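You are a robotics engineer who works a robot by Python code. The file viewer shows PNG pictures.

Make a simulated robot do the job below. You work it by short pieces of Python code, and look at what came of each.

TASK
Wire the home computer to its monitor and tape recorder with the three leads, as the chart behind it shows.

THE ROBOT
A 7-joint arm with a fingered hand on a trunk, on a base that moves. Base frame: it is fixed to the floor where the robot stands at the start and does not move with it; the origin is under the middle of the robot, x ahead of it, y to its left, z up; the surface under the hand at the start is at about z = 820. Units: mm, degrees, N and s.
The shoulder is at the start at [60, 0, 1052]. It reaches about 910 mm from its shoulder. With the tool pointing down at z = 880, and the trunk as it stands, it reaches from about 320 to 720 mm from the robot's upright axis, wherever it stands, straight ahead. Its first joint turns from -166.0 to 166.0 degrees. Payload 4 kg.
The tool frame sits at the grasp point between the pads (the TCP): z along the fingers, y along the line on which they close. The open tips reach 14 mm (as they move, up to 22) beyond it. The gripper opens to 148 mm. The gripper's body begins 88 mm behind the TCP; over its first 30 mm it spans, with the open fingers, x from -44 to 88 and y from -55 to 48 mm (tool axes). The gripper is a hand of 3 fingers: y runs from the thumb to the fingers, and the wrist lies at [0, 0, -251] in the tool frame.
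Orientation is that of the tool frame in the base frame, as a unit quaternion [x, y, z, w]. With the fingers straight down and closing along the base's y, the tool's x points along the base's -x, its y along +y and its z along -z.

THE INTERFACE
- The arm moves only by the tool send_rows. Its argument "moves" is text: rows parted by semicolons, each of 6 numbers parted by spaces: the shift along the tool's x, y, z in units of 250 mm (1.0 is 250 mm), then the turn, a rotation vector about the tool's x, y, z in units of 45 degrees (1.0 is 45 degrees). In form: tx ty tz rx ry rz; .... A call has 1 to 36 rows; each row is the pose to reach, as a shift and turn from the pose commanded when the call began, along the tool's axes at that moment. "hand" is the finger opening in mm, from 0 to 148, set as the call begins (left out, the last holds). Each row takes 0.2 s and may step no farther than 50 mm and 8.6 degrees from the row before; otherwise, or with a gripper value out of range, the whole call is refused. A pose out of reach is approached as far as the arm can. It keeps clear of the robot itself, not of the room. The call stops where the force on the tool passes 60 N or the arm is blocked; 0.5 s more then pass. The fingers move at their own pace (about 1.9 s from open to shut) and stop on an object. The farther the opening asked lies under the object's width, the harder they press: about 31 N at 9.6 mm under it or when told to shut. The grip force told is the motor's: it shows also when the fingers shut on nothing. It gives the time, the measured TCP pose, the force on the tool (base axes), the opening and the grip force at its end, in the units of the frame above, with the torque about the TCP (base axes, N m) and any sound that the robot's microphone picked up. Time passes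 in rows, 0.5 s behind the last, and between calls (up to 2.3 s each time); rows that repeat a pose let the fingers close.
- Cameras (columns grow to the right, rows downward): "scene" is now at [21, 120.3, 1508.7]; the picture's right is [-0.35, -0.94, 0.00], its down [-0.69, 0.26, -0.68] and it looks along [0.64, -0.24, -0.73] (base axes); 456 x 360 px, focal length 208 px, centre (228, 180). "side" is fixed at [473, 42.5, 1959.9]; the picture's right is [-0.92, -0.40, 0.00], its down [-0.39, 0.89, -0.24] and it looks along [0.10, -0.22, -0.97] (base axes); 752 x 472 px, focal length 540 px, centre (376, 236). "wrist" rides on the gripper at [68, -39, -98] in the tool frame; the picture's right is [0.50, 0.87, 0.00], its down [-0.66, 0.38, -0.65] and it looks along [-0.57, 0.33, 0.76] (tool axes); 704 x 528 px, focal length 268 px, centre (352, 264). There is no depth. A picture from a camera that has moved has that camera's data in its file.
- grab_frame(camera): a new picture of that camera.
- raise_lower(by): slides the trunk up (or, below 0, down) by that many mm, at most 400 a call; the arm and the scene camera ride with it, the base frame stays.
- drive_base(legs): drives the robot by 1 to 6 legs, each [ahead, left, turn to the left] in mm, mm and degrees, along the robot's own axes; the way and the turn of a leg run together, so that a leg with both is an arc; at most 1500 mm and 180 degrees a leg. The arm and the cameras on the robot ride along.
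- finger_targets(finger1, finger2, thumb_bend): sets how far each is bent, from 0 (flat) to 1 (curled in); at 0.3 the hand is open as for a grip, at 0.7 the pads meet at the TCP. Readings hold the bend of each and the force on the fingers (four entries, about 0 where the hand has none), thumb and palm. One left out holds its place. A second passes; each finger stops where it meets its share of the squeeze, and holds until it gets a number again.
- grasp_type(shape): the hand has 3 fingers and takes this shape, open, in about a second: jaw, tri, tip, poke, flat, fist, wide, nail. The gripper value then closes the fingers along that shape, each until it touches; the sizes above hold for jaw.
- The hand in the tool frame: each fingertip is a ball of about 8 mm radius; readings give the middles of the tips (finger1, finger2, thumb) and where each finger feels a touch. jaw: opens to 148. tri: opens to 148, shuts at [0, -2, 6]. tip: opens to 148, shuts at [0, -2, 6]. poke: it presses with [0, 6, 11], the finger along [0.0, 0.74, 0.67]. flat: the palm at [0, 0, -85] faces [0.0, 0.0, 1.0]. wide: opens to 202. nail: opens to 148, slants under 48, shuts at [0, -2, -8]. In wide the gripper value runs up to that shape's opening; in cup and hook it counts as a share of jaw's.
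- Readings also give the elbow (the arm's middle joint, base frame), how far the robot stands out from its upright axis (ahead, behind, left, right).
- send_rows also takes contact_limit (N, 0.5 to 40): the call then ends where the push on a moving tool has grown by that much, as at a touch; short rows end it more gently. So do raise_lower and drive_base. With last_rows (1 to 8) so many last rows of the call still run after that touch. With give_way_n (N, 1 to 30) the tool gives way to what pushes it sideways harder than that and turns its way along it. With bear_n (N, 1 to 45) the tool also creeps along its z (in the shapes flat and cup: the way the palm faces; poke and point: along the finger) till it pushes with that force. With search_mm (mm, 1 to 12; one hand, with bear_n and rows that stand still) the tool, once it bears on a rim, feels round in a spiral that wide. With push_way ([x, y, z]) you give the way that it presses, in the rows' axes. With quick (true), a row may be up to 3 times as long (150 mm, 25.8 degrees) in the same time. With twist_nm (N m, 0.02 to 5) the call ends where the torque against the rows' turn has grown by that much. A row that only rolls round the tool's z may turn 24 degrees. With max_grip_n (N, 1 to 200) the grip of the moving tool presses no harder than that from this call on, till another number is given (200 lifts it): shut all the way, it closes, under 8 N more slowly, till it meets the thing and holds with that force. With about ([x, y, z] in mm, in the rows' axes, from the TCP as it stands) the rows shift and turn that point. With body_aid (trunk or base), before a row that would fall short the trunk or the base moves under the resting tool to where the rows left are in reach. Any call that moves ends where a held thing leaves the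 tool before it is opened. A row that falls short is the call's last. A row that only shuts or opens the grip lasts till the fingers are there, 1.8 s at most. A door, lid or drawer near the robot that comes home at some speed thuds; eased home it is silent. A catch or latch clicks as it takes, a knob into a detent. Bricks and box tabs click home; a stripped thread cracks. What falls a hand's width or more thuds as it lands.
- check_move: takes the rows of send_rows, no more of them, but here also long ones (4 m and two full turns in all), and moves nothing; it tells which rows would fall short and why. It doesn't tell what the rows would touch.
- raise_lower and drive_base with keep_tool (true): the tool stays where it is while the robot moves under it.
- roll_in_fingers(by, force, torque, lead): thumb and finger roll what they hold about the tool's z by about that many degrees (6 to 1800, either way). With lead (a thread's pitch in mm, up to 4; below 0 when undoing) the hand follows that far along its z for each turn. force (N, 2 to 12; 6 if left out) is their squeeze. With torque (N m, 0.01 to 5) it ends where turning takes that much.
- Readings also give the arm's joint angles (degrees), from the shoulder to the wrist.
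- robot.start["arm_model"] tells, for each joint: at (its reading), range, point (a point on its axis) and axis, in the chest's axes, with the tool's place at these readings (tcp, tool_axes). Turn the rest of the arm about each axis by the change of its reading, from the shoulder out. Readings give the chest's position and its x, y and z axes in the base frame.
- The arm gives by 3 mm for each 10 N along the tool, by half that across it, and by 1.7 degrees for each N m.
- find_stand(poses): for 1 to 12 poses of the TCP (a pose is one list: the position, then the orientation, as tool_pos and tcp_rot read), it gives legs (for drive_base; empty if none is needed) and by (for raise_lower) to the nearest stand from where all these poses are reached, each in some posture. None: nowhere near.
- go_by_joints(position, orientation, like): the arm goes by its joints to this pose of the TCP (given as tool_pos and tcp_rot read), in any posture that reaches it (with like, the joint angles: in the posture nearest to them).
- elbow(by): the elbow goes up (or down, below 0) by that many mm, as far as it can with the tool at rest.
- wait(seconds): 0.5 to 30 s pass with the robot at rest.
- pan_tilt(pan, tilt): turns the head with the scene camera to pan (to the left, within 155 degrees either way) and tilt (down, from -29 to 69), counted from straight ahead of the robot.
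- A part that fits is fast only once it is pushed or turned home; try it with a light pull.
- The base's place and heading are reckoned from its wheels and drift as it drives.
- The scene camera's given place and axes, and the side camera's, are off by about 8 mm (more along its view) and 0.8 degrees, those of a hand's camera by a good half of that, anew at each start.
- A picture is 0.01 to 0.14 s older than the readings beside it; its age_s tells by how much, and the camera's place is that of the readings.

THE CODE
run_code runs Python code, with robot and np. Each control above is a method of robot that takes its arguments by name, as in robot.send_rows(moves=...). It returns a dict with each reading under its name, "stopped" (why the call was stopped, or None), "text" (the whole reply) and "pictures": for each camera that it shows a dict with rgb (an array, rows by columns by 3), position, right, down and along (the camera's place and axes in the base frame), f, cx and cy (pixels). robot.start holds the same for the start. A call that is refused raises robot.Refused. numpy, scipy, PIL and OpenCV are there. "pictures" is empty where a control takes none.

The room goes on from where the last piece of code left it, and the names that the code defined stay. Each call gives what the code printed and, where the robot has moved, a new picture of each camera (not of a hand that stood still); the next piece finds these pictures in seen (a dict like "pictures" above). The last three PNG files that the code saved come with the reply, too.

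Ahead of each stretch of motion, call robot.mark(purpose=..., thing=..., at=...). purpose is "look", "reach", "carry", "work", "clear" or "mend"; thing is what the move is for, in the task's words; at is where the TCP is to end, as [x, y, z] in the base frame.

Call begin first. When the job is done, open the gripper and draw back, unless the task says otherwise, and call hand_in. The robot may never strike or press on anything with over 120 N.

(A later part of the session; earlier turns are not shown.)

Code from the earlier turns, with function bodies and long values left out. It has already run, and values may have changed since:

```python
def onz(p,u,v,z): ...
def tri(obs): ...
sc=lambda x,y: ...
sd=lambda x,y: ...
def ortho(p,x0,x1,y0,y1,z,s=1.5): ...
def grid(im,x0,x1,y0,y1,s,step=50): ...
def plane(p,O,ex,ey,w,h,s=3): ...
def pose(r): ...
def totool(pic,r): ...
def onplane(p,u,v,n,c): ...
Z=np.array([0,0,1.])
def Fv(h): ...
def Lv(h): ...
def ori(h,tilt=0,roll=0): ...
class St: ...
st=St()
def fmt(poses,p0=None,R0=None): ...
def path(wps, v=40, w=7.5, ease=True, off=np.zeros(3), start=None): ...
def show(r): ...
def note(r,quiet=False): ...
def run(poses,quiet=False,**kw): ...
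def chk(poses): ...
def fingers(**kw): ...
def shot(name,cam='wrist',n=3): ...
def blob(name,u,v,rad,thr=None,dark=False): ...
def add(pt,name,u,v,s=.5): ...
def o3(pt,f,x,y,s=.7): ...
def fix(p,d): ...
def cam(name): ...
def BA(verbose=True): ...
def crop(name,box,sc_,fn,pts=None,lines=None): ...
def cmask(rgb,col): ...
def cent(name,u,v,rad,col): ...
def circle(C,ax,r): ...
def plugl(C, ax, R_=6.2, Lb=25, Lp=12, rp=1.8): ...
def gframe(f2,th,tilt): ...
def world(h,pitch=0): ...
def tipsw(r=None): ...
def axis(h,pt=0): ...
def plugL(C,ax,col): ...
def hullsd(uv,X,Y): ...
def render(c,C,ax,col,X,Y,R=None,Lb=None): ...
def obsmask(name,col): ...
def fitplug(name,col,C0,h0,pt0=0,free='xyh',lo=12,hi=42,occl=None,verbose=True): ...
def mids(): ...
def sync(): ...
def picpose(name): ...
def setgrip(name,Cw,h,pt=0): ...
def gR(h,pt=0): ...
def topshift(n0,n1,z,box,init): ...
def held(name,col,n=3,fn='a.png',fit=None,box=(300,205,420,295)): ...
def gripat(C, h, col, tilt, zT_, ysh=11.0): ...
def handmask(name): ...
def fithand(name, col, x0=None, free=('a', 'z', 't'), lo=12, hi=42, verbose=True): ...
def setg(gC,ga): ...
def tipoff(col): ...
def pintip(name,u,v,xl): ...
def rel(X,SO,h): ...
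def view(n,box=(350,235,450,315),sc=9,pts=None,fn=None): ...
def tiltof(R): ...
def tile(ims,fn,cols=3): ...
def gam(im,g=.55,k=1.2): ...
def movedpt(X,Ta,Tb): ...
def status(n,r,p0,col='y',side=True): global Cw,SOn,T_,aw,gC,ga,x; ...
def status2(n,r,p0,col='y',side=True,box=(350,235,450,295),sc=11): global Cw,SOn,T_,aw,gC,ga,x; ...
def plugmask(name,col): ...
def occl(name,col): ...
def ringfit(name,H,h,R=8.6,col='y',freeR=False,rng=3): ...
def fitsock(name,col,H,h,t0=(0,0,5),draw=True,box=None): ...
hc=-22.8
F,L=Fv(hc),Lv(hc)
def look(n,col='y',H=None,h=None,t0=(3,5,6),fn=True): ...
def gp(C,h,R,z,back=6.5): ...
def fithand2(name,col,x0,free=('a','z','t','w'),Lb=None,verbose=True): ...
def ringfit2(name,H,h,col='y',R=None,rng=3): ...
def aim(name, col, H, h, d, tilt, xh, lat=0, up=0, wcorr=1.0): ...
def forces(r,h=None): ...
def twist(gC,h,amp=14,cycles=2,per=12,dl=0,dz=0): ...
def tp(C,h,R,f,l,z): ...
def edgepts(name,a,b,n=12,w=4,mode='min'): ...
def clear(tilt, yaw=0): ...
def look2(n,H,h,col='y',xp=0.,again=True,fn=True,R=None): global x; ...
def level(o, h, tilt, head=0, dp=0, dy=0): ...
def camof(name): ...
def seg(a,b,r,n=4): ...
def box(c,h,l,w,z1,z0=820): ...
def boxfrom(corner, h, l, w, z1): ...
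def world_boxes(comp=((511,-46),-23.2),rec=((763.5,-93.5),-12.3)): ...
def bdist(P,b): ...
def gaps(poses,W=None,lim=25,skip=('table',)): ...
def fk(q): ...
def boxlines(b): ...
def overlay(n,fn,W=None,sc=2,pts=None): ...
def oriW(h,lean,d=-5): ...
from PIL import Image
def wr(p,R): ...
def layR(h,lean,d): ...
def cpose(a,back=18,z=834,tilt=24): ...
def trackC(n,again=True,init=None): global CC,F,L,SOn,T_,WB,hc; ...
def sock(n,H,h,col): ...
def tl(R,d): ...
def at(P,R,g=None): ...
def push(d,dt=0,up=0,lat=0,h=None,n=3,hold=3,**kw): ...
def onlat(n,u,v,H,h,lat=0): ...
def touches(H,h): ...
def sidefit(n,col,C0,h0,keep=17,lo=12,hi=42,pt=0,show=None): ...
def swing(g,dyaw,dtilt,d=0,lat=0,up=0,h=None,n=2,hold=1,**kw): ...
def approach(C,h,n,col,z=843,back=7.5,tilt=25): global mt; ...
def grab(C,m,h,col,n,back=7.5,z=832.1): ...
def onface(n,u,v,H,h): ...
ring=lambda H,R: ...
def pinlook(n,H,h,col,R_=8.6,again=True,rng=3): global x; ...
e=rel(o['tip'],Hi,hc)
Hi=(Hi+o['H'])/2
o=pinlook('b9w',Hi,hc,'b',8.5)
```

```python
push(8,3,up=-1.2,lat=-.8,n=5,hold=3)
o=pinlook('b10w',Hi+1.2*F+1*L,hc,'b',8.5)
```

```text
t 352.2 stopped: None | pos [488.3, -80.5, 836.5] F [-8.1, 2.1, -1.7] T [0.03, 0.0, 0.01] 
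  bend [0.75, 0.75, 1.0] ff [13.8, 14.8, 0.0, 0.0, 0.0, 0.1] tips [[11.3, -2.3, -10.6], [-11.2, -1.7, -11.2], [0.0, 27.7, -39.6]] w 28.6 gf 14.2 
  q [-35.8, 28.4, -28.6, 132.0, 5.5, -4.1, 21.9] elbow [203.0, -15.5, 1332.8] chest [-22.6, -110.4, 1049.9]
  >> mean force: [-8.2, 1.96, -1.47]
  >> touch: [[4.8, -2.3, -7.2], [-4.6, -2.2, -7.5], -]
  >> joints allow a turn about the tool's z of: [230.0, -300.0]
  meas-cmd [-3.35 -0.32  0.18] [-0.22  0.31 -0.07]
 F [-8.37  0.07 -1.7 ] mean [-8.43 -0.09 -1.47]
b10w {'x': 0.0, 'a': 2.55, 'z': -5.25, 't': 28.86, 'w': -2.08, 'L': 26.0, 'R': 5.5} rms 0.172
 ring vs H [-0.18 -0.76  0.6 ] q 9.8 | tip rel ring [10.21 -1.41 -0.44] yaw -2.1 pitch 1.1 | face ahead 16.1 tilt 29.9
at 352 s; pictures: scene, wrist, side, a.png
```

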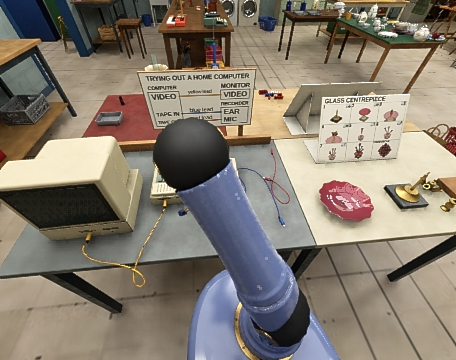

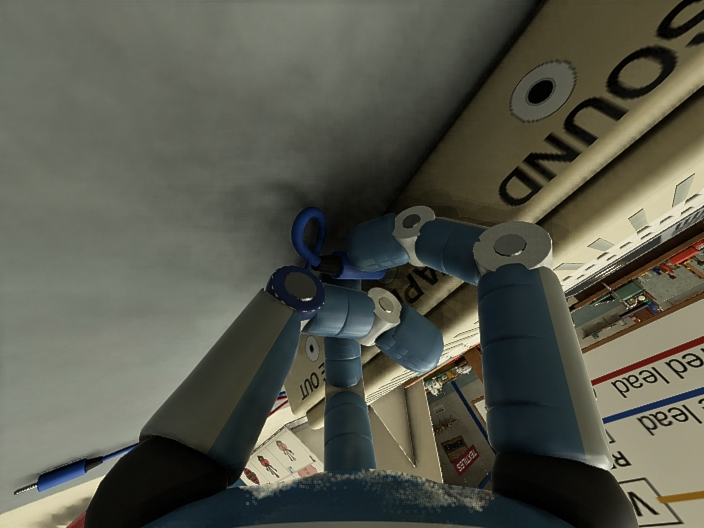

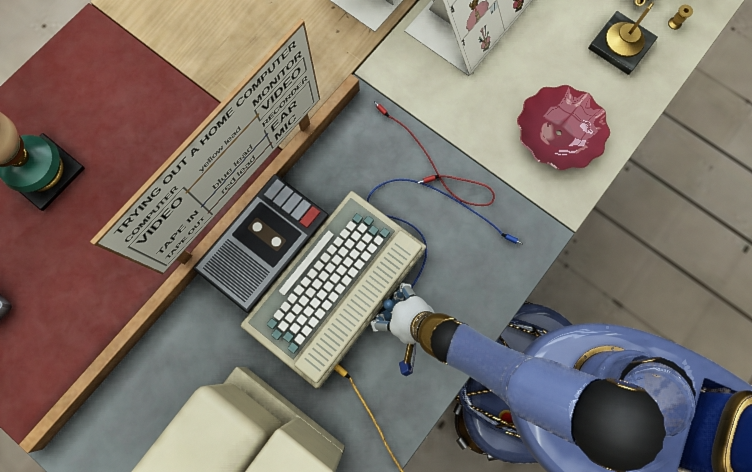

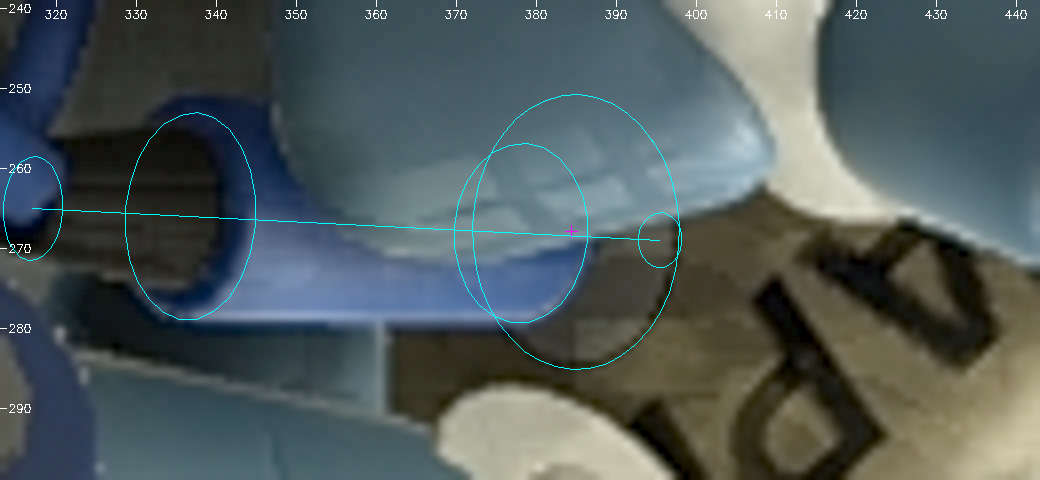

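```python
push(5,4,up=-.4,lat=0,n=4,hold=3)
o=pinlook('b11w',Hi+1.2*F+1*L,hc,'b',8.5)
```

```text
t 353.7 stopped: None | pos [493.0, -82.2, 837.7] F [-8.1, 1.2, -1.1] T [-0.01, -0.02, 0.02] 
  bend [0.75, 0.75, 1.0] ff [15.1, 15.3, 0.0, 0.0, 0.0, 0.1] tips [[11.2, -3.6, -11.3], [-11.0, -2.9, -10.6], [0.0, 27.7, -39.6]] w 28.7 gf 15.0 
  q [-38.8, 29.9, -31.1, 133.7, 7.2, -10.1, 22.2] elbow [201.8, -1.5, 1326.0] chest [-22.6, -110.5, 1049.9]
  >> mean force: [-8.37, 1.74, -1.01]
  >> touch: [[4.9, -2.7, -7.6], [-5.5, -1.8, -9.0], -]
  >> joints allow a turn about the tool's z of: [270.0, -310.0]
  meas-cmd [-3.84 -0.72  1.37] [-0.31  0.14 -0.16]
 F [-8.15 -0.8  -1.1 ] mean [-8.54 -0.34 -1.01]
b11w {'x': 0.0, 'a': 1.02, 'z': -6.45, 't': 34.21, 'w': -3.08, 'L': 26.0, 'R': 5.5} rms 0.212
 ring vs H [-0.29 -0.38 -0.05] q 8.5 | tip rel ring [13.92 -2.44 -1.22] yaw -3.1 pitch -0.2 | face ahead 10.0 tilt 34.0
at 354 s; pictures: scene, wrist, side, a.png
```

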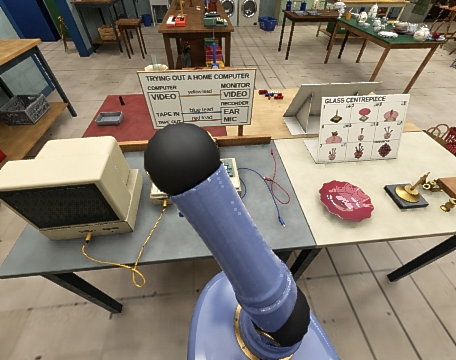

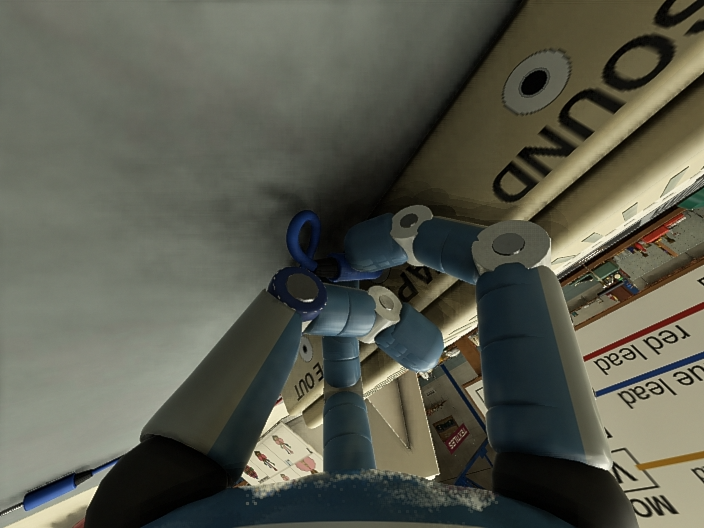

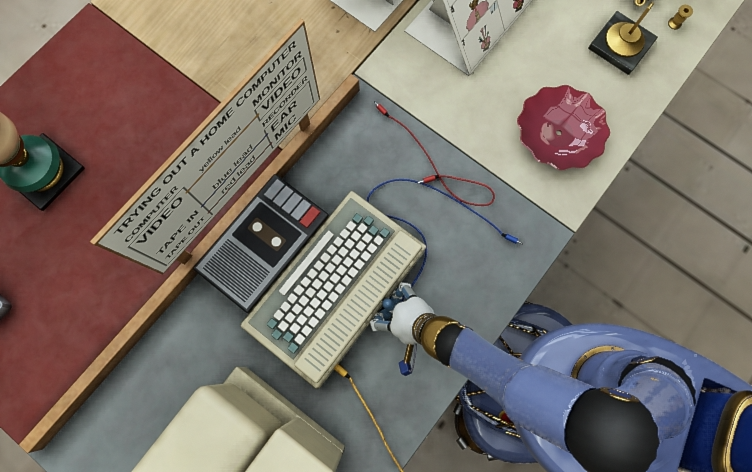

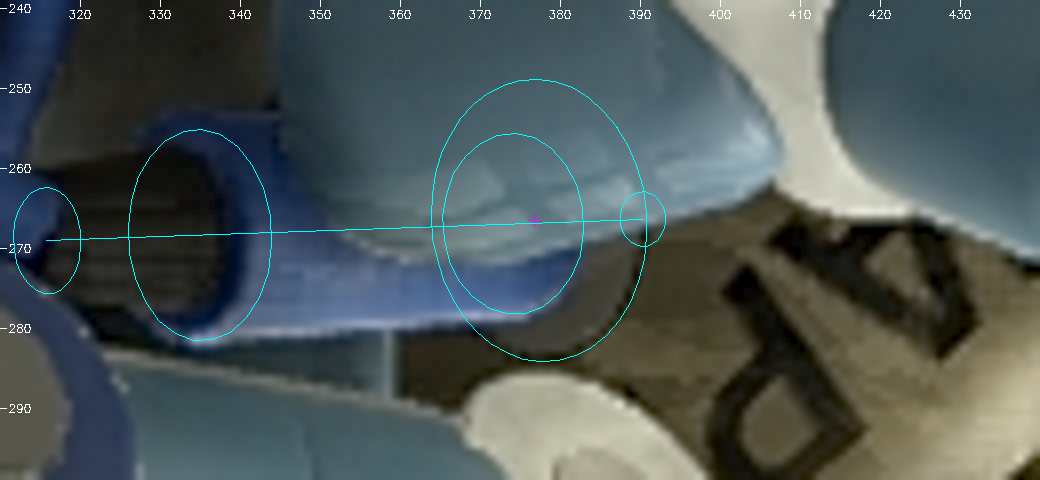

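```python
push(3.5,2.5,up=-.5,lat=0,n=3,hold=3)
o=pinlook('b12w',Hi+1.2*F+1*L,hc,'b',8.5)
```

```text
t 355.0 stopped: None | pos [497.5, -81.5, 838.5] F [-10.8, 2.8, -1.5] T [0.0, -0.02, 0.01] 
  bend [0.75, 0.75, 1.0] ff [15.2, 16.2, 0.0, 0.1, 0.0, 0.0] tips [[11.2, -3.6, -11.3], [-11.2, -3.3, -12.3], [0.0, 27.7, -39.6]] w 28.9 gf 16.2 
  q [-40.2, 30.9, -32.1, 134.8, 8.3, -13.8, 22.2] elbow [204.1, 6.3, 1324.9] chest [-22.9, -110.4, 1049.9]
  >> mean force: [-10.86, 1.51, -1.01]
  >> touch: [[5.1, -3.4, -7.7], [-5.1, -3.2, -9.1], -]
  >> joints allow a turn about the tool's z of: [270.0, -310.0]
  >> heard: snap
  meas-cmd [-2.97  0.88  2.38] [-0.11  0.31 -0.03]
 F [-11.16   0.1   -1.5 ] mean [-10.9   -1.17  -1.01]
b12w {'x': 0.0, 'a': 0.88, 'z': -6.69, 't': 36.3, 'w': -2.6, 'L': 26.0, 'R': 5.5} rms 0.24
 ring vs H [-0.17 -0.83  0.83] q 8.1 | tip rel ring [15.14 -1.64 -0.53] yaw -2.6 pitch 0.1 | face ahead 8.3 tilt 36.4
at 355 s; pictures: scene, wrist, side, a.png
```

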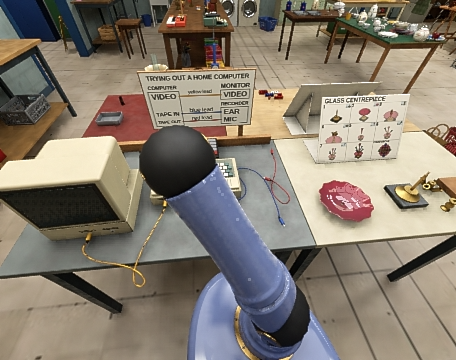

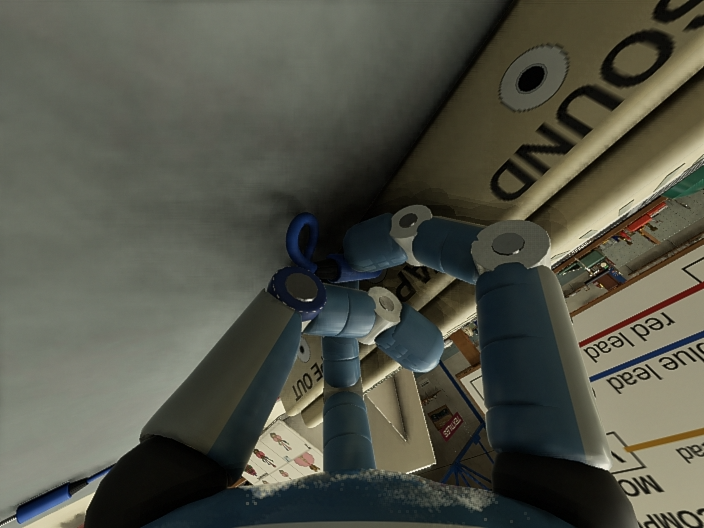

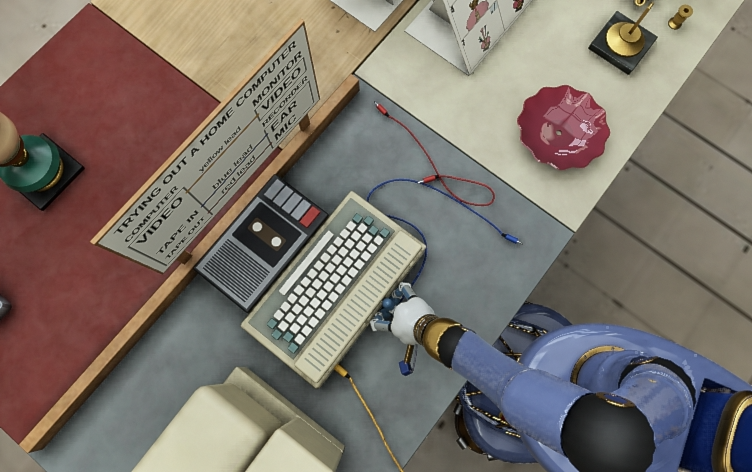

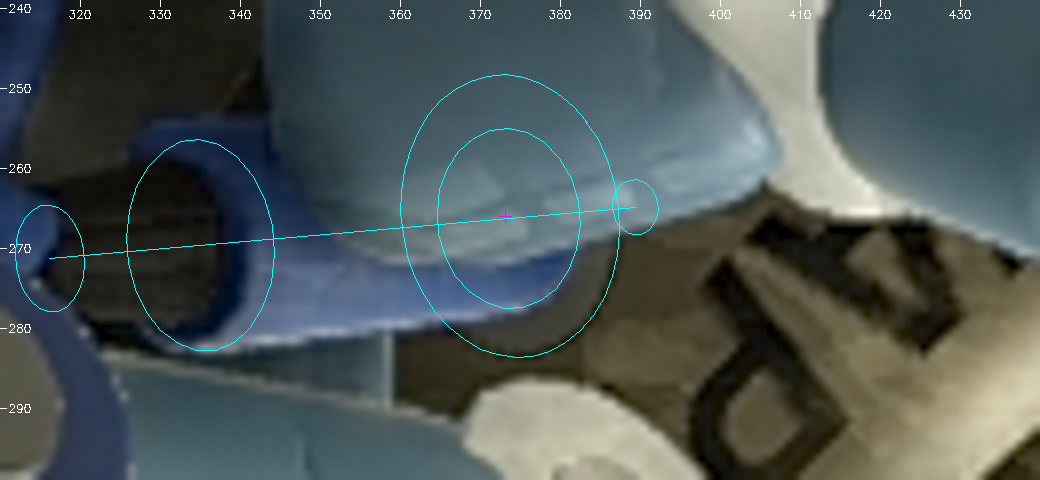

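```python
push(-13,-2,up=-.5,n=4,hold=3)
o=pinlook('b13w',Hi+1.2*F+1*L,hc,'b',8.5)
def release(col,n,lift=30):
    R=st.R.copy(); p=st.p.copy(); hh=tiltof(R)[1]; p=p+1.5*Fv(hh)
    run([(p,R)]*3,max_grip_n=1)
    zt=R[:,2]; u=-zt*.8+.3*Z; u/=np.linalg.norm(u)
    r=run([(p+u*d,R) for d in (2,5,9,14,21,lift)]); forces(st.r,hh)
    shot(n,'wrist',4)
robot.mark(purpose='clear',thing='blue plug',at=[float(v) for v in st.p+27*Z-14*F])
release('b','b14w'); view('b14w',(300,190,440,300),7,pts=[Hi+1.2*F+1*L],fn='b.png')
```

```text
t 356.5 stopped: None | pos [487.9, -80.7, 835.7] F [4.3, -1.8, -1.3] T [0.01, 0.05, 0.02] 
  bend [0.74, 0.74, 1.0] ff [13.8, 14.5, 0.0, 0.0, 0.0, 0.1] tips [[10.4, 2.8, -8.6], [-10.3, 2.3, -8.8], [0.0, 27.7, -39.6]] w 27.3 gf 14.3 
  q [-40.6, 29.9, -32.1, 135.2, 8.3, -11.9, 22.0] elbow [197.5, -1.5, 1325.8] chest [-20.7, -110.9, 1050.7]
  >> mean force: [4.3, -1.58, -1.24]
  >> touch: [[5.8, 2.9, -6.2], [-4.2, 1.6, -6.4], -]
  >> joints allow a turn about the tool's z of: [270.0, -310.0]
  meas-cmd [ 0.21 -1.51  0.35] [-0.21 -0.12 -0.13]
 F [ 4.61 -0.7  -1.3 ] mean [ 4.55 -0.49 -1.24]
b13w {'x': 0.0, 'a': 6.53, 'z': -3.66, 't': 34.31, 'w': -3.33, 'L': 26.0, 'R': 5.5} rms 0.179
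 ring vs H [-0.18 -0.86  0.82] q 8.0 | tip rel ring [14.64 -2.37 -0.66] yaw -3.4 pitch 0.4 | face ahead 15.3 tilt 34.7
t 357.3 stopped: None | pos [488.0, -80.5, 835.7] F [1.2, -0.6, 0.3] T [0.04, 0.03, -0.02] 
  bend [0.74, 0.73, 1.0] ff [7.3, 7.3, 0.0, 0.0, 0.0, 0.0] tips [[10.4, 2.8, -8.6], [-11.9, 1.4, -9.4], [0.1, 27.0, -39.9]] w 26.8 gf 7.9 
  q [-40.6, 30.0, -32.1, 135.1, 8.3, -11.7, 21.9] elbow [196.2, 3.1, 1329.4] chest [-21.2, -110.9, 1050.7]
  >> mean force: [1.02, -0.85, 1.05]
  >> touch: [[5.6, 2.2, -6.0], [-6.1, 2.1, -7.2], -]
  >> joints allow a turn about the tool's z of: [270.0, -310.0]
  meas-cmd [-1.14 -0.95  0.35] [-0.39  0.05 -0.03]
t 358.9 stopped: stopped in row 6: the held thing left the tool; the commanded pose is now the measured one | pos [481.8, -78.1, 851.5] F [0.2, 0.1, 0.2] T [0.01, -0.01, 0.0] 
  bend [0.75, 0.75, 1.0] ff [0.0, 0.1, 0.0, 0.0, 0.0, 0.1] tips [[7.1, 0.7, -10.2], [-9.0, 1.0, -9.8], [0.6, 26.9, -39.2]] w 24.2 gf 0.0 
  q [-44.6, 27.4, -35.7, 136.4, 9.8, -9.9, 20.6] elbow [183.6, 3.4, 1335.1] chest [-21.9, -111.8, 1049.9]
  >> joints allow a turn about the tool's z of: [220.0, -310.0]
  >> stopped in row 6: the held thing left the tool; the commanded pose is now the measured one
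  meas-cmd [0. 0. 0.] [0. 0. 0.]
 F [0.17 0.15 0.2 ] mean [0. 0. 0.]
at 359 s; pictures: scene, wrist, side, a.png, b.png
```

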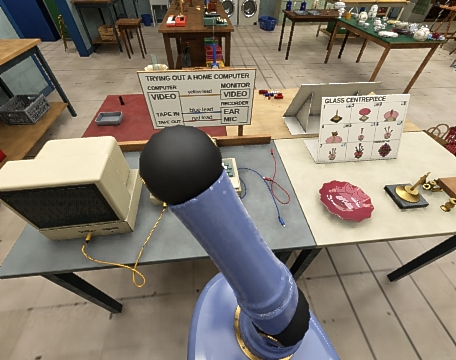

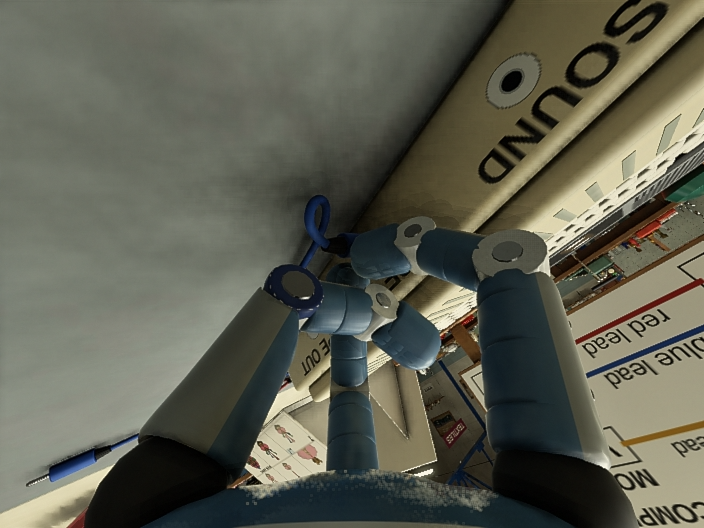

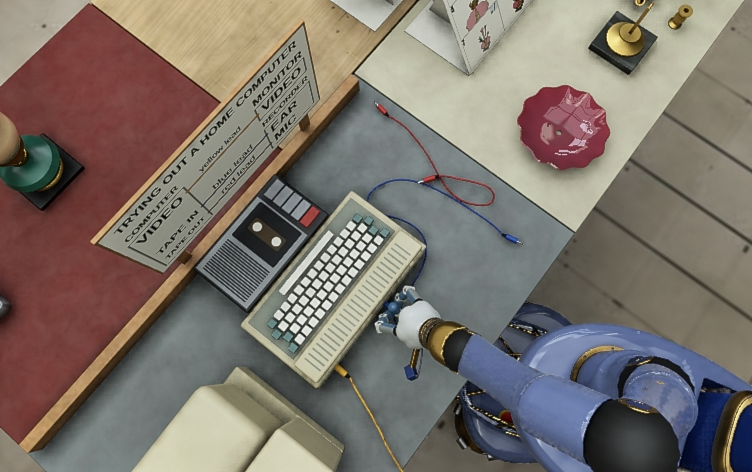

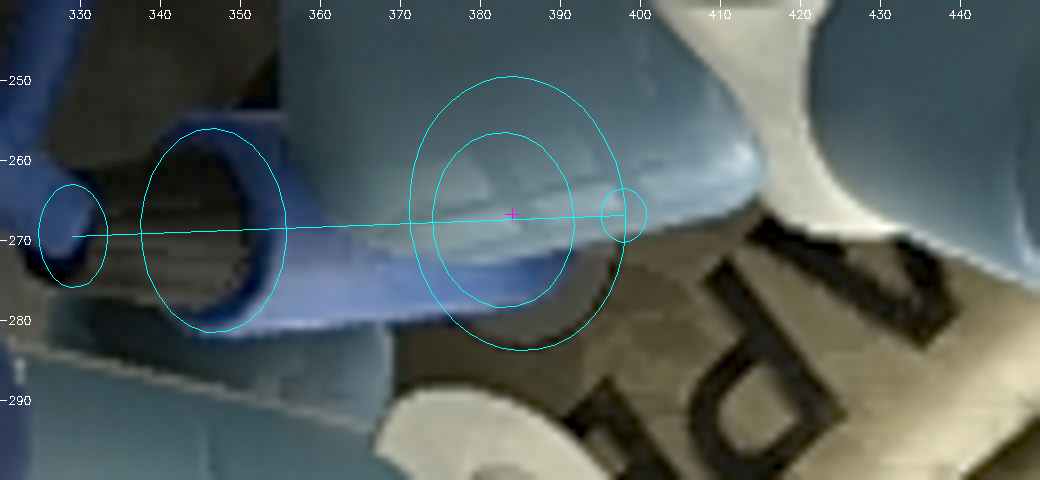

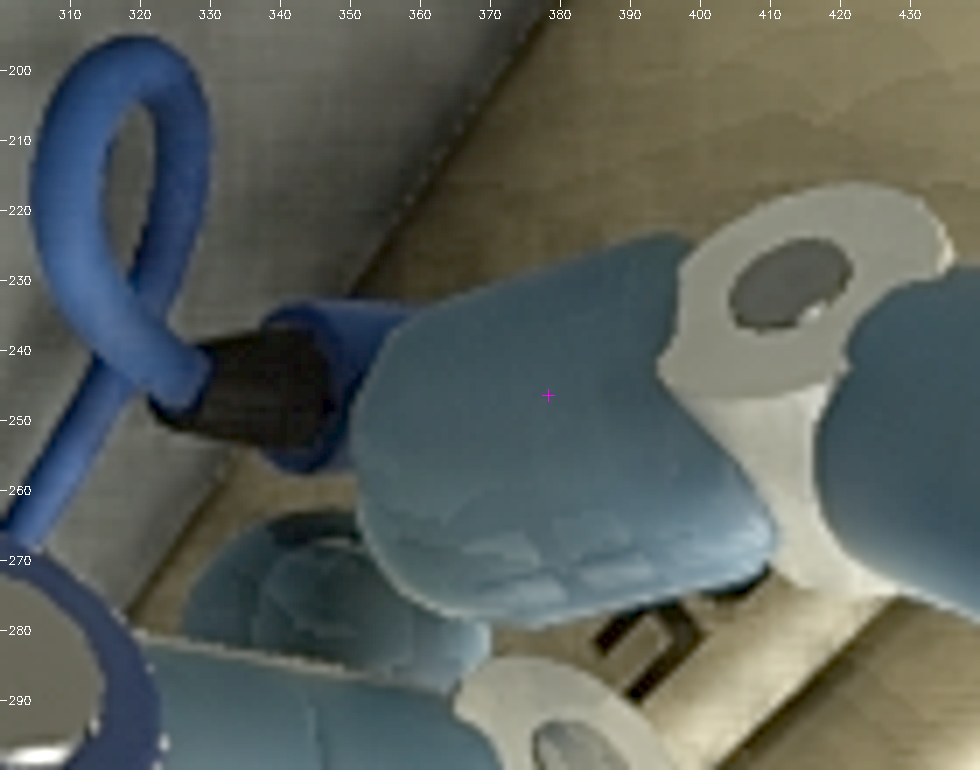

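```python
shot('r0s','side',5)
C0=onz(cam('r0s'),429.5,178.5,825.5); Cr,hr,_=fitplug('r0s','r',C0,38,0,'xyh',10,60)
Cr=Cr+[2.4,-.3,0]
sync(); p=st.p.copy(); R=ori(hr,25); pg=gp(Cr,hr,R,868,back=7)
P=path([(p+32*Z-14*F,ori(hc,30)),((462,-215,915),ori(8,22)),(pg+[-6,8,14],ori(hr-3,25)),(pg,R)],v=36,w=7.8); print(len(P),gaps(P,skip=())); t=robot.check_move(moves=fmt(P))['text']; print(t)
if 'every row' in t:
    robot.mark(purpose='reach',thing='red plug',at=[float(v) for v in pg])
    run(P,hand=17,max_grip_n=30)
    fingers(thumb_bend=1.0)
    if st.r['bend'][2]<.97: fingers(thumb_bend=1.0)
    shot('r1w','wrist',4); shot('r1s','side',6)
    C1,h1,p1=fitplug('r1w','r',Cr,hr,0,'xyh',10,60); print(C1-Cr)
    im=gam(crop('r1w',(270,150,430,270),6,None,lines=plugL(C1,axis(h1,0),'r')),.7,1.1); Image.fromarray(im).save('a.png')
    crop('r1s',(360,230,450,340),8,'b.png')
```

```text
r0s {'x': 519.32, 'y': -380.93, 'z': 825.5, 'h': 41.37, 'p': 0.0, 'R': 5.5, 'L': 26.0} rms 0.102
13 {('f1', 'comp'): (12.7, 0), ('f1', 'comprear'): (8.4, 0), ('f2', 'comp'): (13.0, 0), ('f2', 'comprear'): (8.6, 0), ('th', 'comp'): (23.2, 0), ('th', 'comprear'): (20.1, 0)}
every row is in reach
fingertips at the last pose, as now bent (base frame): [[507.0, -384.0, 867.0], [518.0, -397.0, 866.0], [520.0, -383.0, 904.0]]
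t 361.9 stopped: None | pos [514.3, -388.6, 856.8] F [-0.3, -1.4, 0.0] T [0.06, 0.01, 0.03] 
  bend [0.71, 0.71, 0.59] ff [0.1, 0.0, 0.0, 0.0, 0.0, 0.0] tips [[14.9, 8.2, -8.4], [-14.2, 7.8, -7.5], [0.3, -15.7, -7.4]] w 16.9 gf 0.0 
  q [46.1, 44.1, 6.7, 87.0, 27.2, 49.0, -100.4] elbow [225.3, -297.7, 1269.3] chest [-21.7, -111.9, 1050.3]
  >> joints allow a turn about the tool's z of: [290.0, -130.0]
  meas-cmd [ 0.54 -0.29 -0.34] [ 0.06 -0.11 -0.14]
t 363.1 stopped: None | pos [514.7, -388.2, 856.3] F [0.2, 0.4, -1.0] T [-0.03, 0.0, 0.04] 
  bend [0.71, 0.71, 1.0] ff [0.0, 0.1, 0.0, 0.1, 0.0, 0.0] tips [[14.9, 8.2, -8.4], [-14.2, 7.8, -7.5], [0.1, 27.9, -37.9]] w 24.2 gf 0.1 
  q [46.1, 44.2, 6.8, 87.0, 27.1, 49.0, -100.5] elbow [224.1, -291.4, 1268.8] chest [-21.6, -112.0, 1050.3]
  >> mean force: [0.14, 0.37, 0.13]
r1w {'x': 525.56, 'y': -377.07, 'z': 825.5, 'h': 42.14, 'p': 0.0, 'R': 5.5, 'L': 26.0} rms 0.139
[3.83 4.16 0.  ]
at 363 s; pictures: scene, wrist, side, a.png, b.png
```

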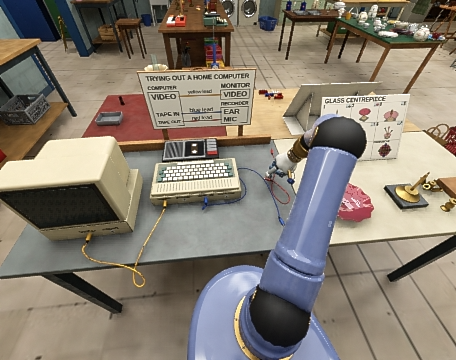

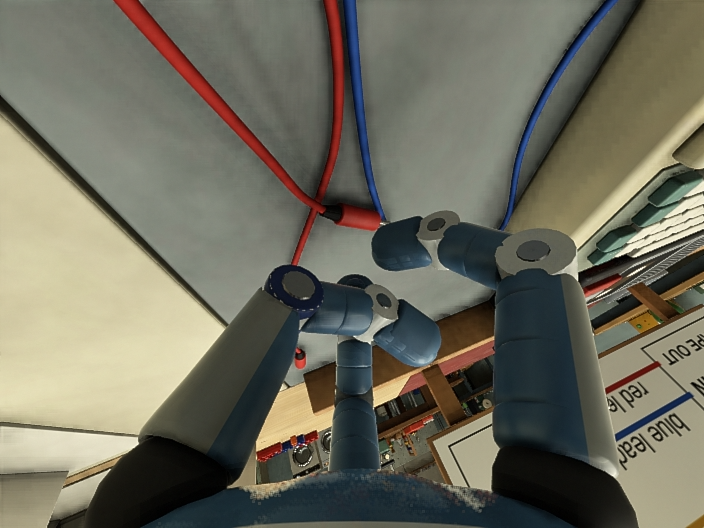

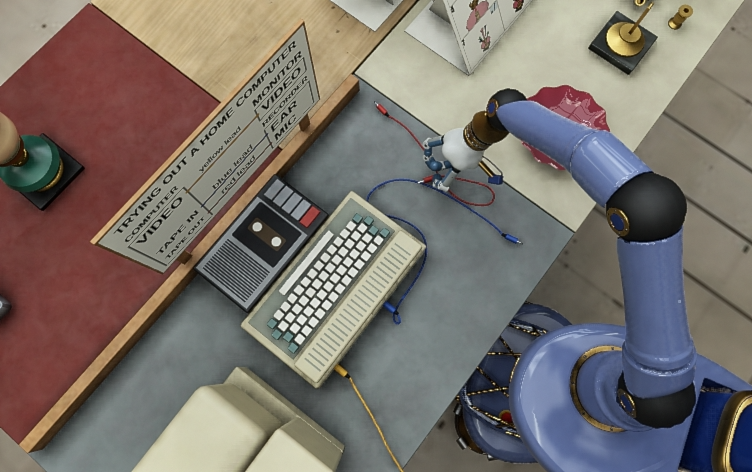

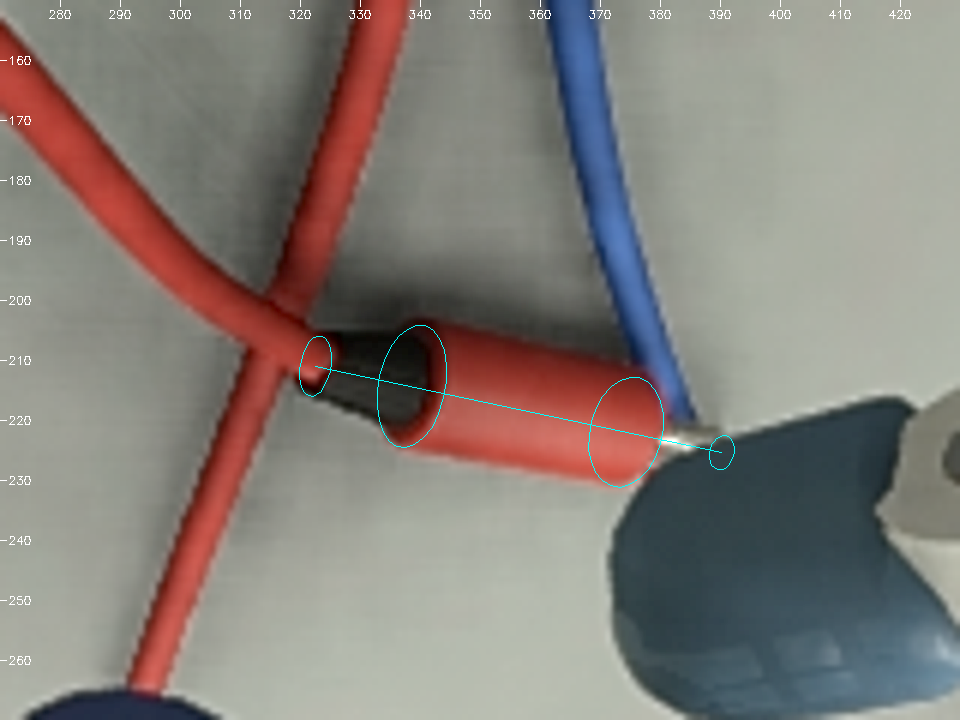

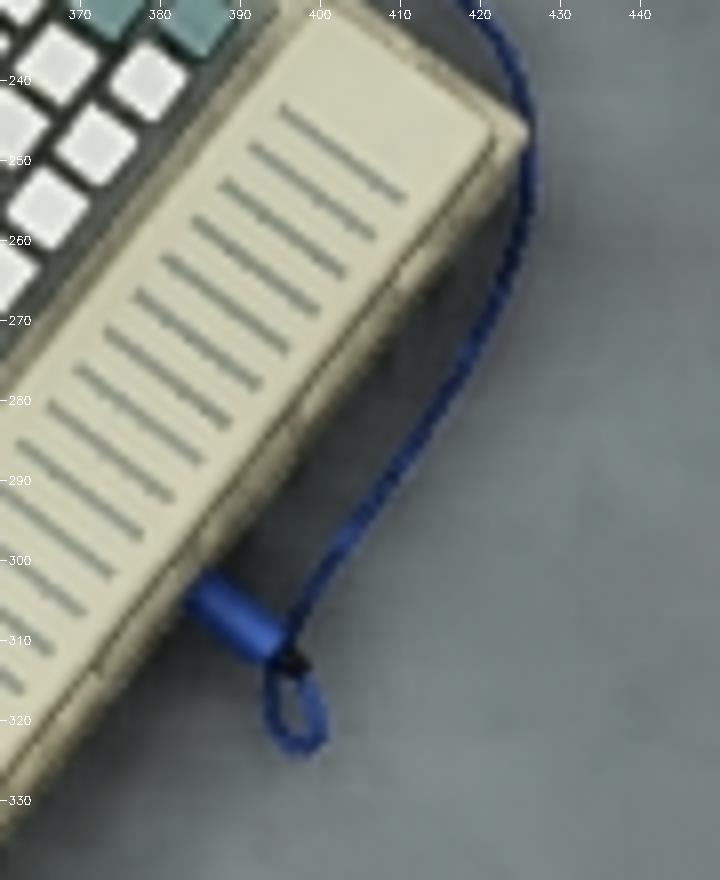

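```python
Cr=C1.copy(); hr=h1
Cr2,m=approach(Cr,hr,'r2w','r',back=8)
grab(Cr2,m,hr,'r','r3w',back=8,z=832.0)
```

```text
t 364.1 stopped: None | pos [517.5, -385.0, 831.5] F [0.1, 0.4, 0.5] T [-0.02, -0.03, -0.01] 
  bend [0.71, 0.71, 1.0] ff [0.0, 0.0, 0.0, 0.0, 0.0, 0.1] tips [[14.9, 8.2, -8.4], [-14.2, 7.8, -7.5], [-0.1, 28.3, -40.5]] w 26.3 gf 0.0 
  q [45.0, 46.7, 5.7, 87.0, 28.9, 47.0, -102.9] elbow [230.8, -296.2, 1254.4] chest [-21.7, -112.0, 1049.5]
  >> joints allow a turn about the tool's z of: [300.0, -130.0]
  meas-cmd [ 1.47  0.42 -1.33] [ 0.28  0.04 -0.21]
r2w {'x': 529.68, 'y': -376.17, 'z': 825.5, 'h': 42.14, 'p': 0.0, 'R': 5.5, 'L': 26.0} rms 0.283
tips mid rel plug [-11.08   1.93  16.6 ] moved [ 3.66 -2.1   0.  ]
t 365.4 stopped: None | pos [520.2, -383.6, 822.5] F [0.2, 0.0, 0.4] T [-0.03, 0.0, -0.02] 
  bend [0.71, 0.71, 1.0] ff [0.0, 0.0, 0.0, 0.0, 0.1, 0.0] tips [[14.9, 8.2, -8.4], [-14.2, 7.8, -7.5], [0.1, 28.6, -40.7]] w 25.7 gf 0.0 
  q [44.8, 48.0, 5.9, 86.4, 29.0, 46.2, -103.0] elbow [232.9, -301.4, 1249.9] chest [-21.7, -112.0, 1049.5]
  >> joints allow a turn about the tool's z of: [300.0, -130.0]
  meas-cmd [ 0.58  1.18 -0.24] [ 0.28  0.04 -0.21]
 F [ 0.15 -0.13  0.4 ] mean [0. 0. 0.]
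r3w {'x': 527.89, 'y': -378.91, 'z': 825.5, 'h': 42.14, 'p': 0.0, 'R': 5.5, 'L': 26.0} rms 0.317
tips mid rel plug [-4.98  1.99  7.6 ] rear px [351.9  264.45]
at 365 s; pictures: scene, wrist, side, a.png
```

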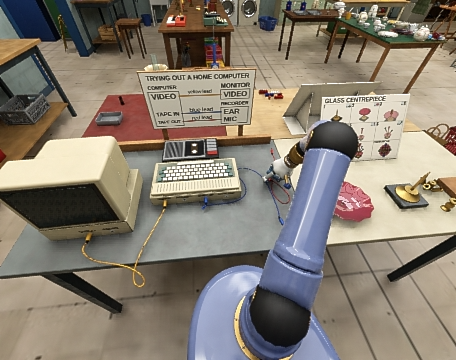

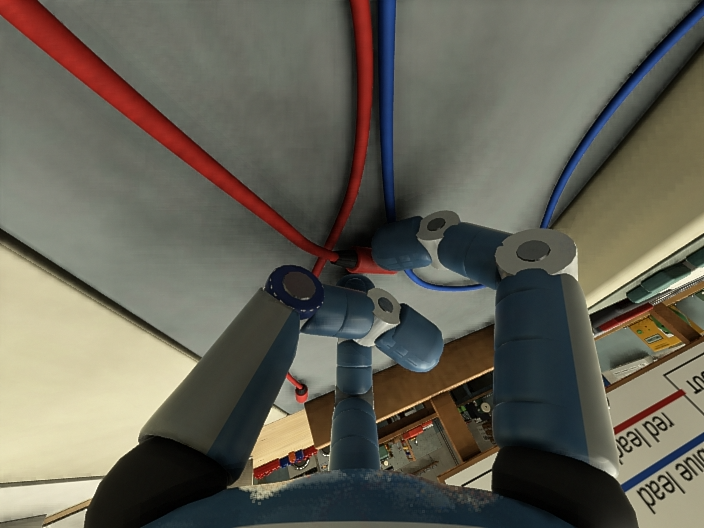

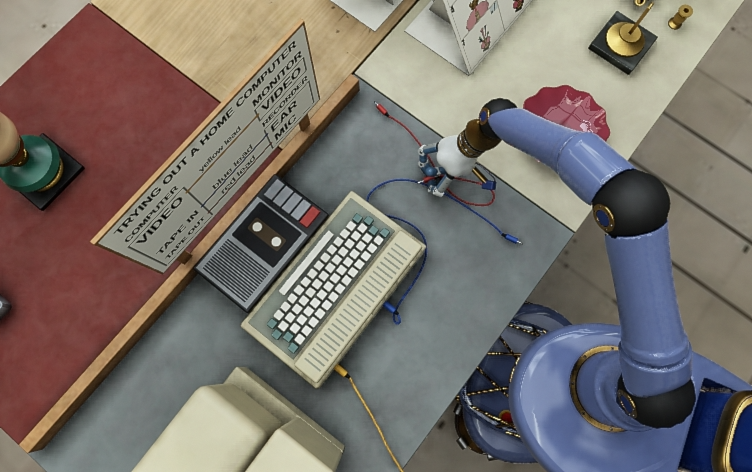

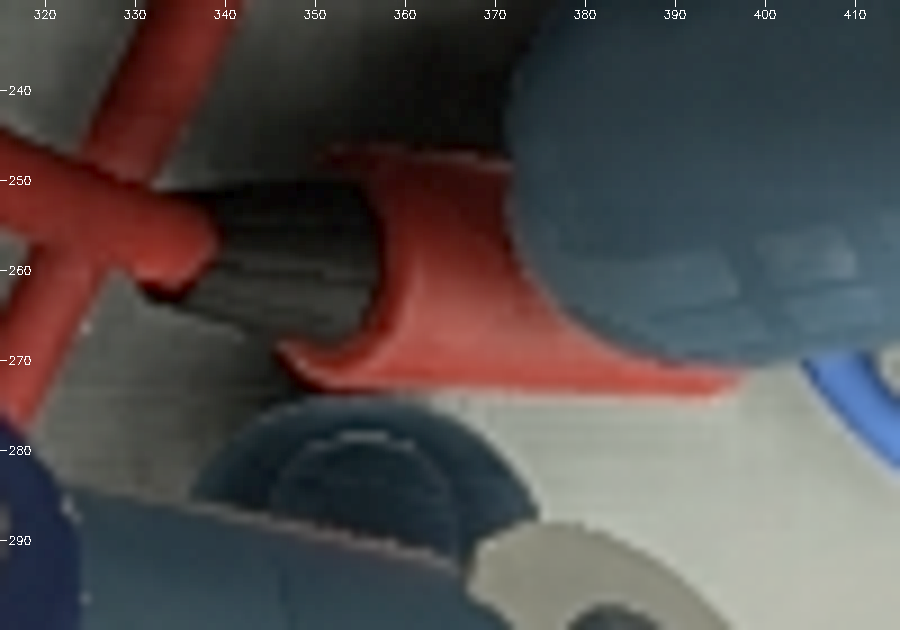

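```python
run([(st.p-1.4*Z-.7*Fv(hr),st.R)]*2); shot('r4w','wrist',3)
a=gam(crop('r4w',(315,230,415,300),7,None),.7,1.1)
fingers(finger1=1.0,finger2=1.0); forces(st.r,hr); shot('r5w','wrist',4)
Image.fromarray(np.hstack([a,gam(crop('r5w',(315,230,415,300),7,None),.7,1.1)])).save('a.png')
x,gC,ga,Cw,aw=fithand2('r5w','r',dict(a=7,z=-4,t=15))
```

```text
t 365.9 stopped: None | pos [519.2, -385.8, 820.8] F [-0.5, 0.3, 0.2] T [-0.02, -0.04, 0.0] 
  bend [0.71, 0.71, 1.0] ff [0.0, 0.1, 0.0, 0.0, 0.1, 0.0] tips [[14.9, 8.2, -8.4], [-14.2, 7.8, -7.5], [0.3, 28.6, -38.9]] w 25.4 gf 0.1 
  q [44.9, 48.2, 5.9, 86.3, 29.0, 46.2, -103.1] elbow [236.2, -300.5, 1246.5] chest [-21.6, -112.0, 1049.5]
  >> joints allow a turn about the tool's z of: [300.0, -130.0]
  meas-cmd [ 0.1  -0.55 -0.54] [ 0.28  0.04 -0.21]
t 367.0 stopped: None | pos [519.3, -385.7, 820.9] F [0.2, 0.3, 0.0] T [-0.01, -0.01, -0.01] 
  bend [0.74, 0.74, 1.0] ff [16.5, 15.4, 0.0, 0.0, 0.0, 0.0] tips [[9.6, 4.8, -10.7], [-11.4, 0.1, -11.1], [0.3, 28.0, -39.9]] w 23.3 gf 15.0 
  q [44.9, 48.2, 5.9, 86.3, 29.0, 46.2, -103.1] elbow [236.6, -300.1, 1245.0] chest [-21.6, -112.0, 1049.5]
  >> mean force: [-0.14, 0.23, -0.08]
  >> touch: [[2.9, 3.9, -7.3], [-7.5, 1.5, -10.2], -]
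 F [0.35 0.09 0.  ] mean [ 0.05  0.26 -0.08]
r5w {'x': 0.0, 'a': 2.26, 'z': -9.33, 't': 32.9, 'w': -35.13, 'L': 26.0, 'R': 5.5} rms 0.293
at 367 s; pictures: scene, wrist, side, a.png
```

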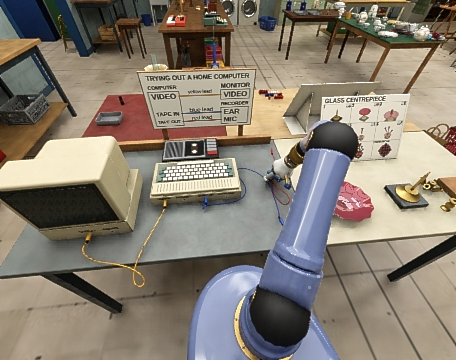

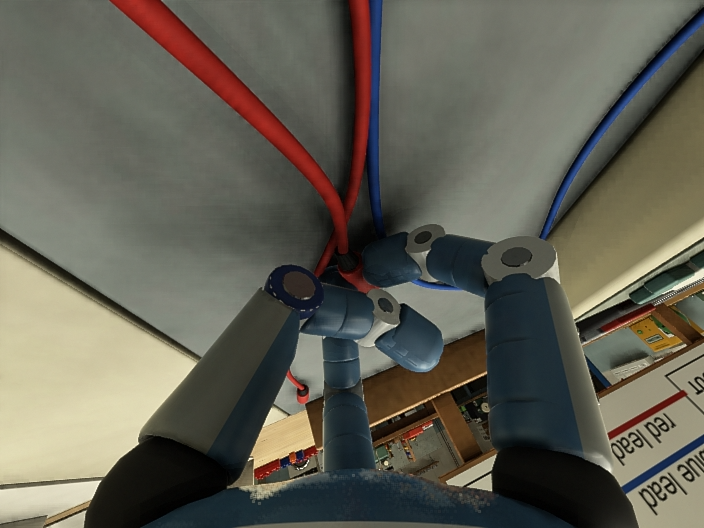

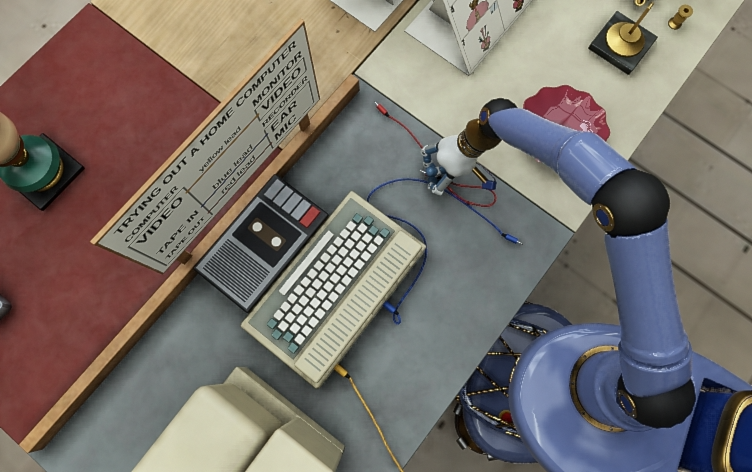

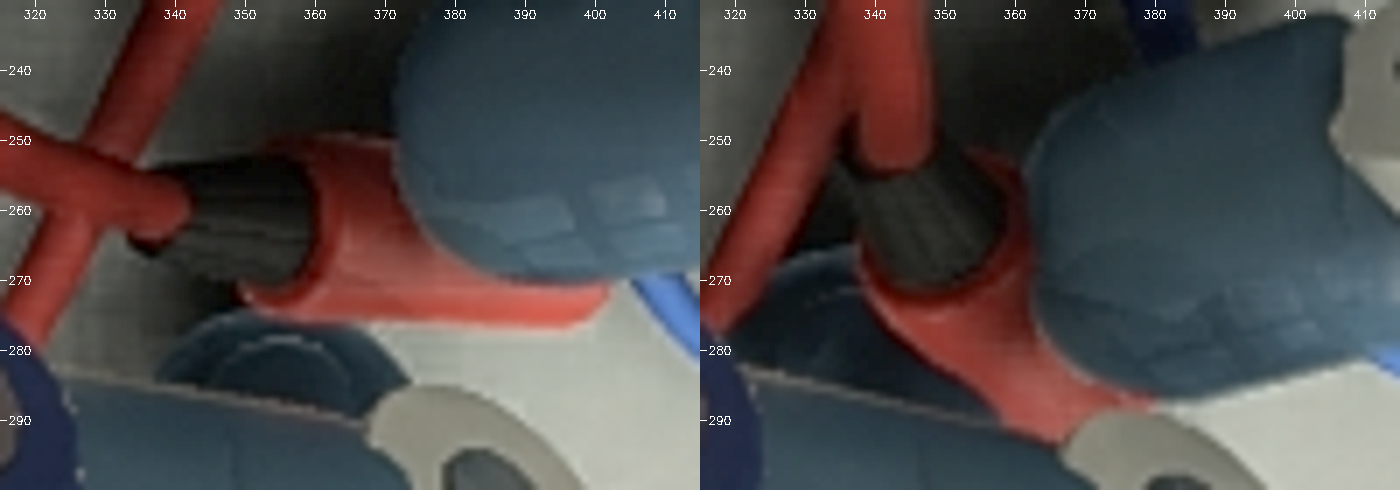

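```python
p=st.p.copy(); R=st.R.copy(); R2=ori(hr-6,25); q_=np.array([398,-272,822.6])
P=path([(p+[-4,4,26],R),((455,-325,868),ori(hr-3,25)),(q_+[3,-3,16],R2),(q_,R2)],v=24,w=7); print(len(P),gaps(P,skip=())); t=robot.check_move(moves=fmt(P))['text']; print(t)
if 'every row' in t:
    robot.mark(purpose='mend',thing='red plug',at=[float(v) for v in q_])
    run(P); shot('r6w','wrist',2)
    p=st.p.copy(); R=st.R.copy()
    run([(p+.5*Z,R),(p+2*Z,R)]+path([(p+36*Z,ori(hr-20,25))],v=10,start=(p+2*Z,R),ease=False)+[(p+36*Z,ori(hr-20,25))],hand=17)
    shot('r7w','wrist',4); shot('r7s','side',4)
    Image.fromarray(np.hstack([gam(crop('r6w',(295,190,435,310),5,None),.7,1.1),gam(crop('r7w',(295,150,435,270),5,None),.7,1.1)])).save('a.png')
```

```text
11 {('f1', 'table'): (4.2, 10), ('f2', 'table'): (4.2, 10), ('th', 'table'): (0.2, 10)}
every row is in reach
fingertips at the last pose, as now bent (base frame): [[395.0, -265.0, 836.0], [399.0, -286.0, 832.0], [405.0, -267.0, 870.0]]
t 370.0 stopped: None | pos [397.8, -272.5, 821.8] F [-1.1, 0.0, -0.2] T [-0.01, -0.02, -0.01] 
  bend [0.75, 0.76, 1.0] ff [14.2, 13.1, 0.0, 0.0, 0.0, 0.0] tips [[6.1, 8.7, -11.7], [-10.1, -3.9, -12.7], [0.3, 28.0, -39.9]] w 20.2 gf 13.4 
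  q [53.8, 29.0, 16.2, 128.2, 44.2, 23.8, -116.7] elbow [163.3, -259.5, 1327.4] chest [-21.7, -111.9, 1049.5]
  >> touch: [[2.3, 4.7, -9.3], [-7.4, -0.1, -11.6], -]
  >> joints allow a turn about the tool's z of: [310.0, -160.0]
  meas-cmd [-0.2 -0.5 -0.8] [-0.12  0.03  0.14]
t 372.2 stopped: None | pos [398.1, -272.3, 857.9] F [0.3, 1.2, -0.6] T [-0.04, -0.01, 0.01] 
  bend [0.71, 0.71, 0.59] ff [0.0, 0.0, 0.1, 0.1, 0.0, 0.1] tips [[13.5, 8.8, -8.2], [-13.9, 8.5, -8.3], [-0.6, -16.6, -8.3]] w 17.4 gf 0.1 
  q [51.4, 20.5, 14.9, 132.4, 48.9, 21.9, -104.9] elbow [141.4, -220.2, 1355.1] chest [-21.7, -111.9, 1049.5]
  >> joints allow a turn about the tool's z of: [290.0, -180.0]
  meas-cmd [ 0.1 -0.3 -0.7] [-0.04  0.11  0.16]
at 372 s; pictures: scene, wrist, side, a.png
```

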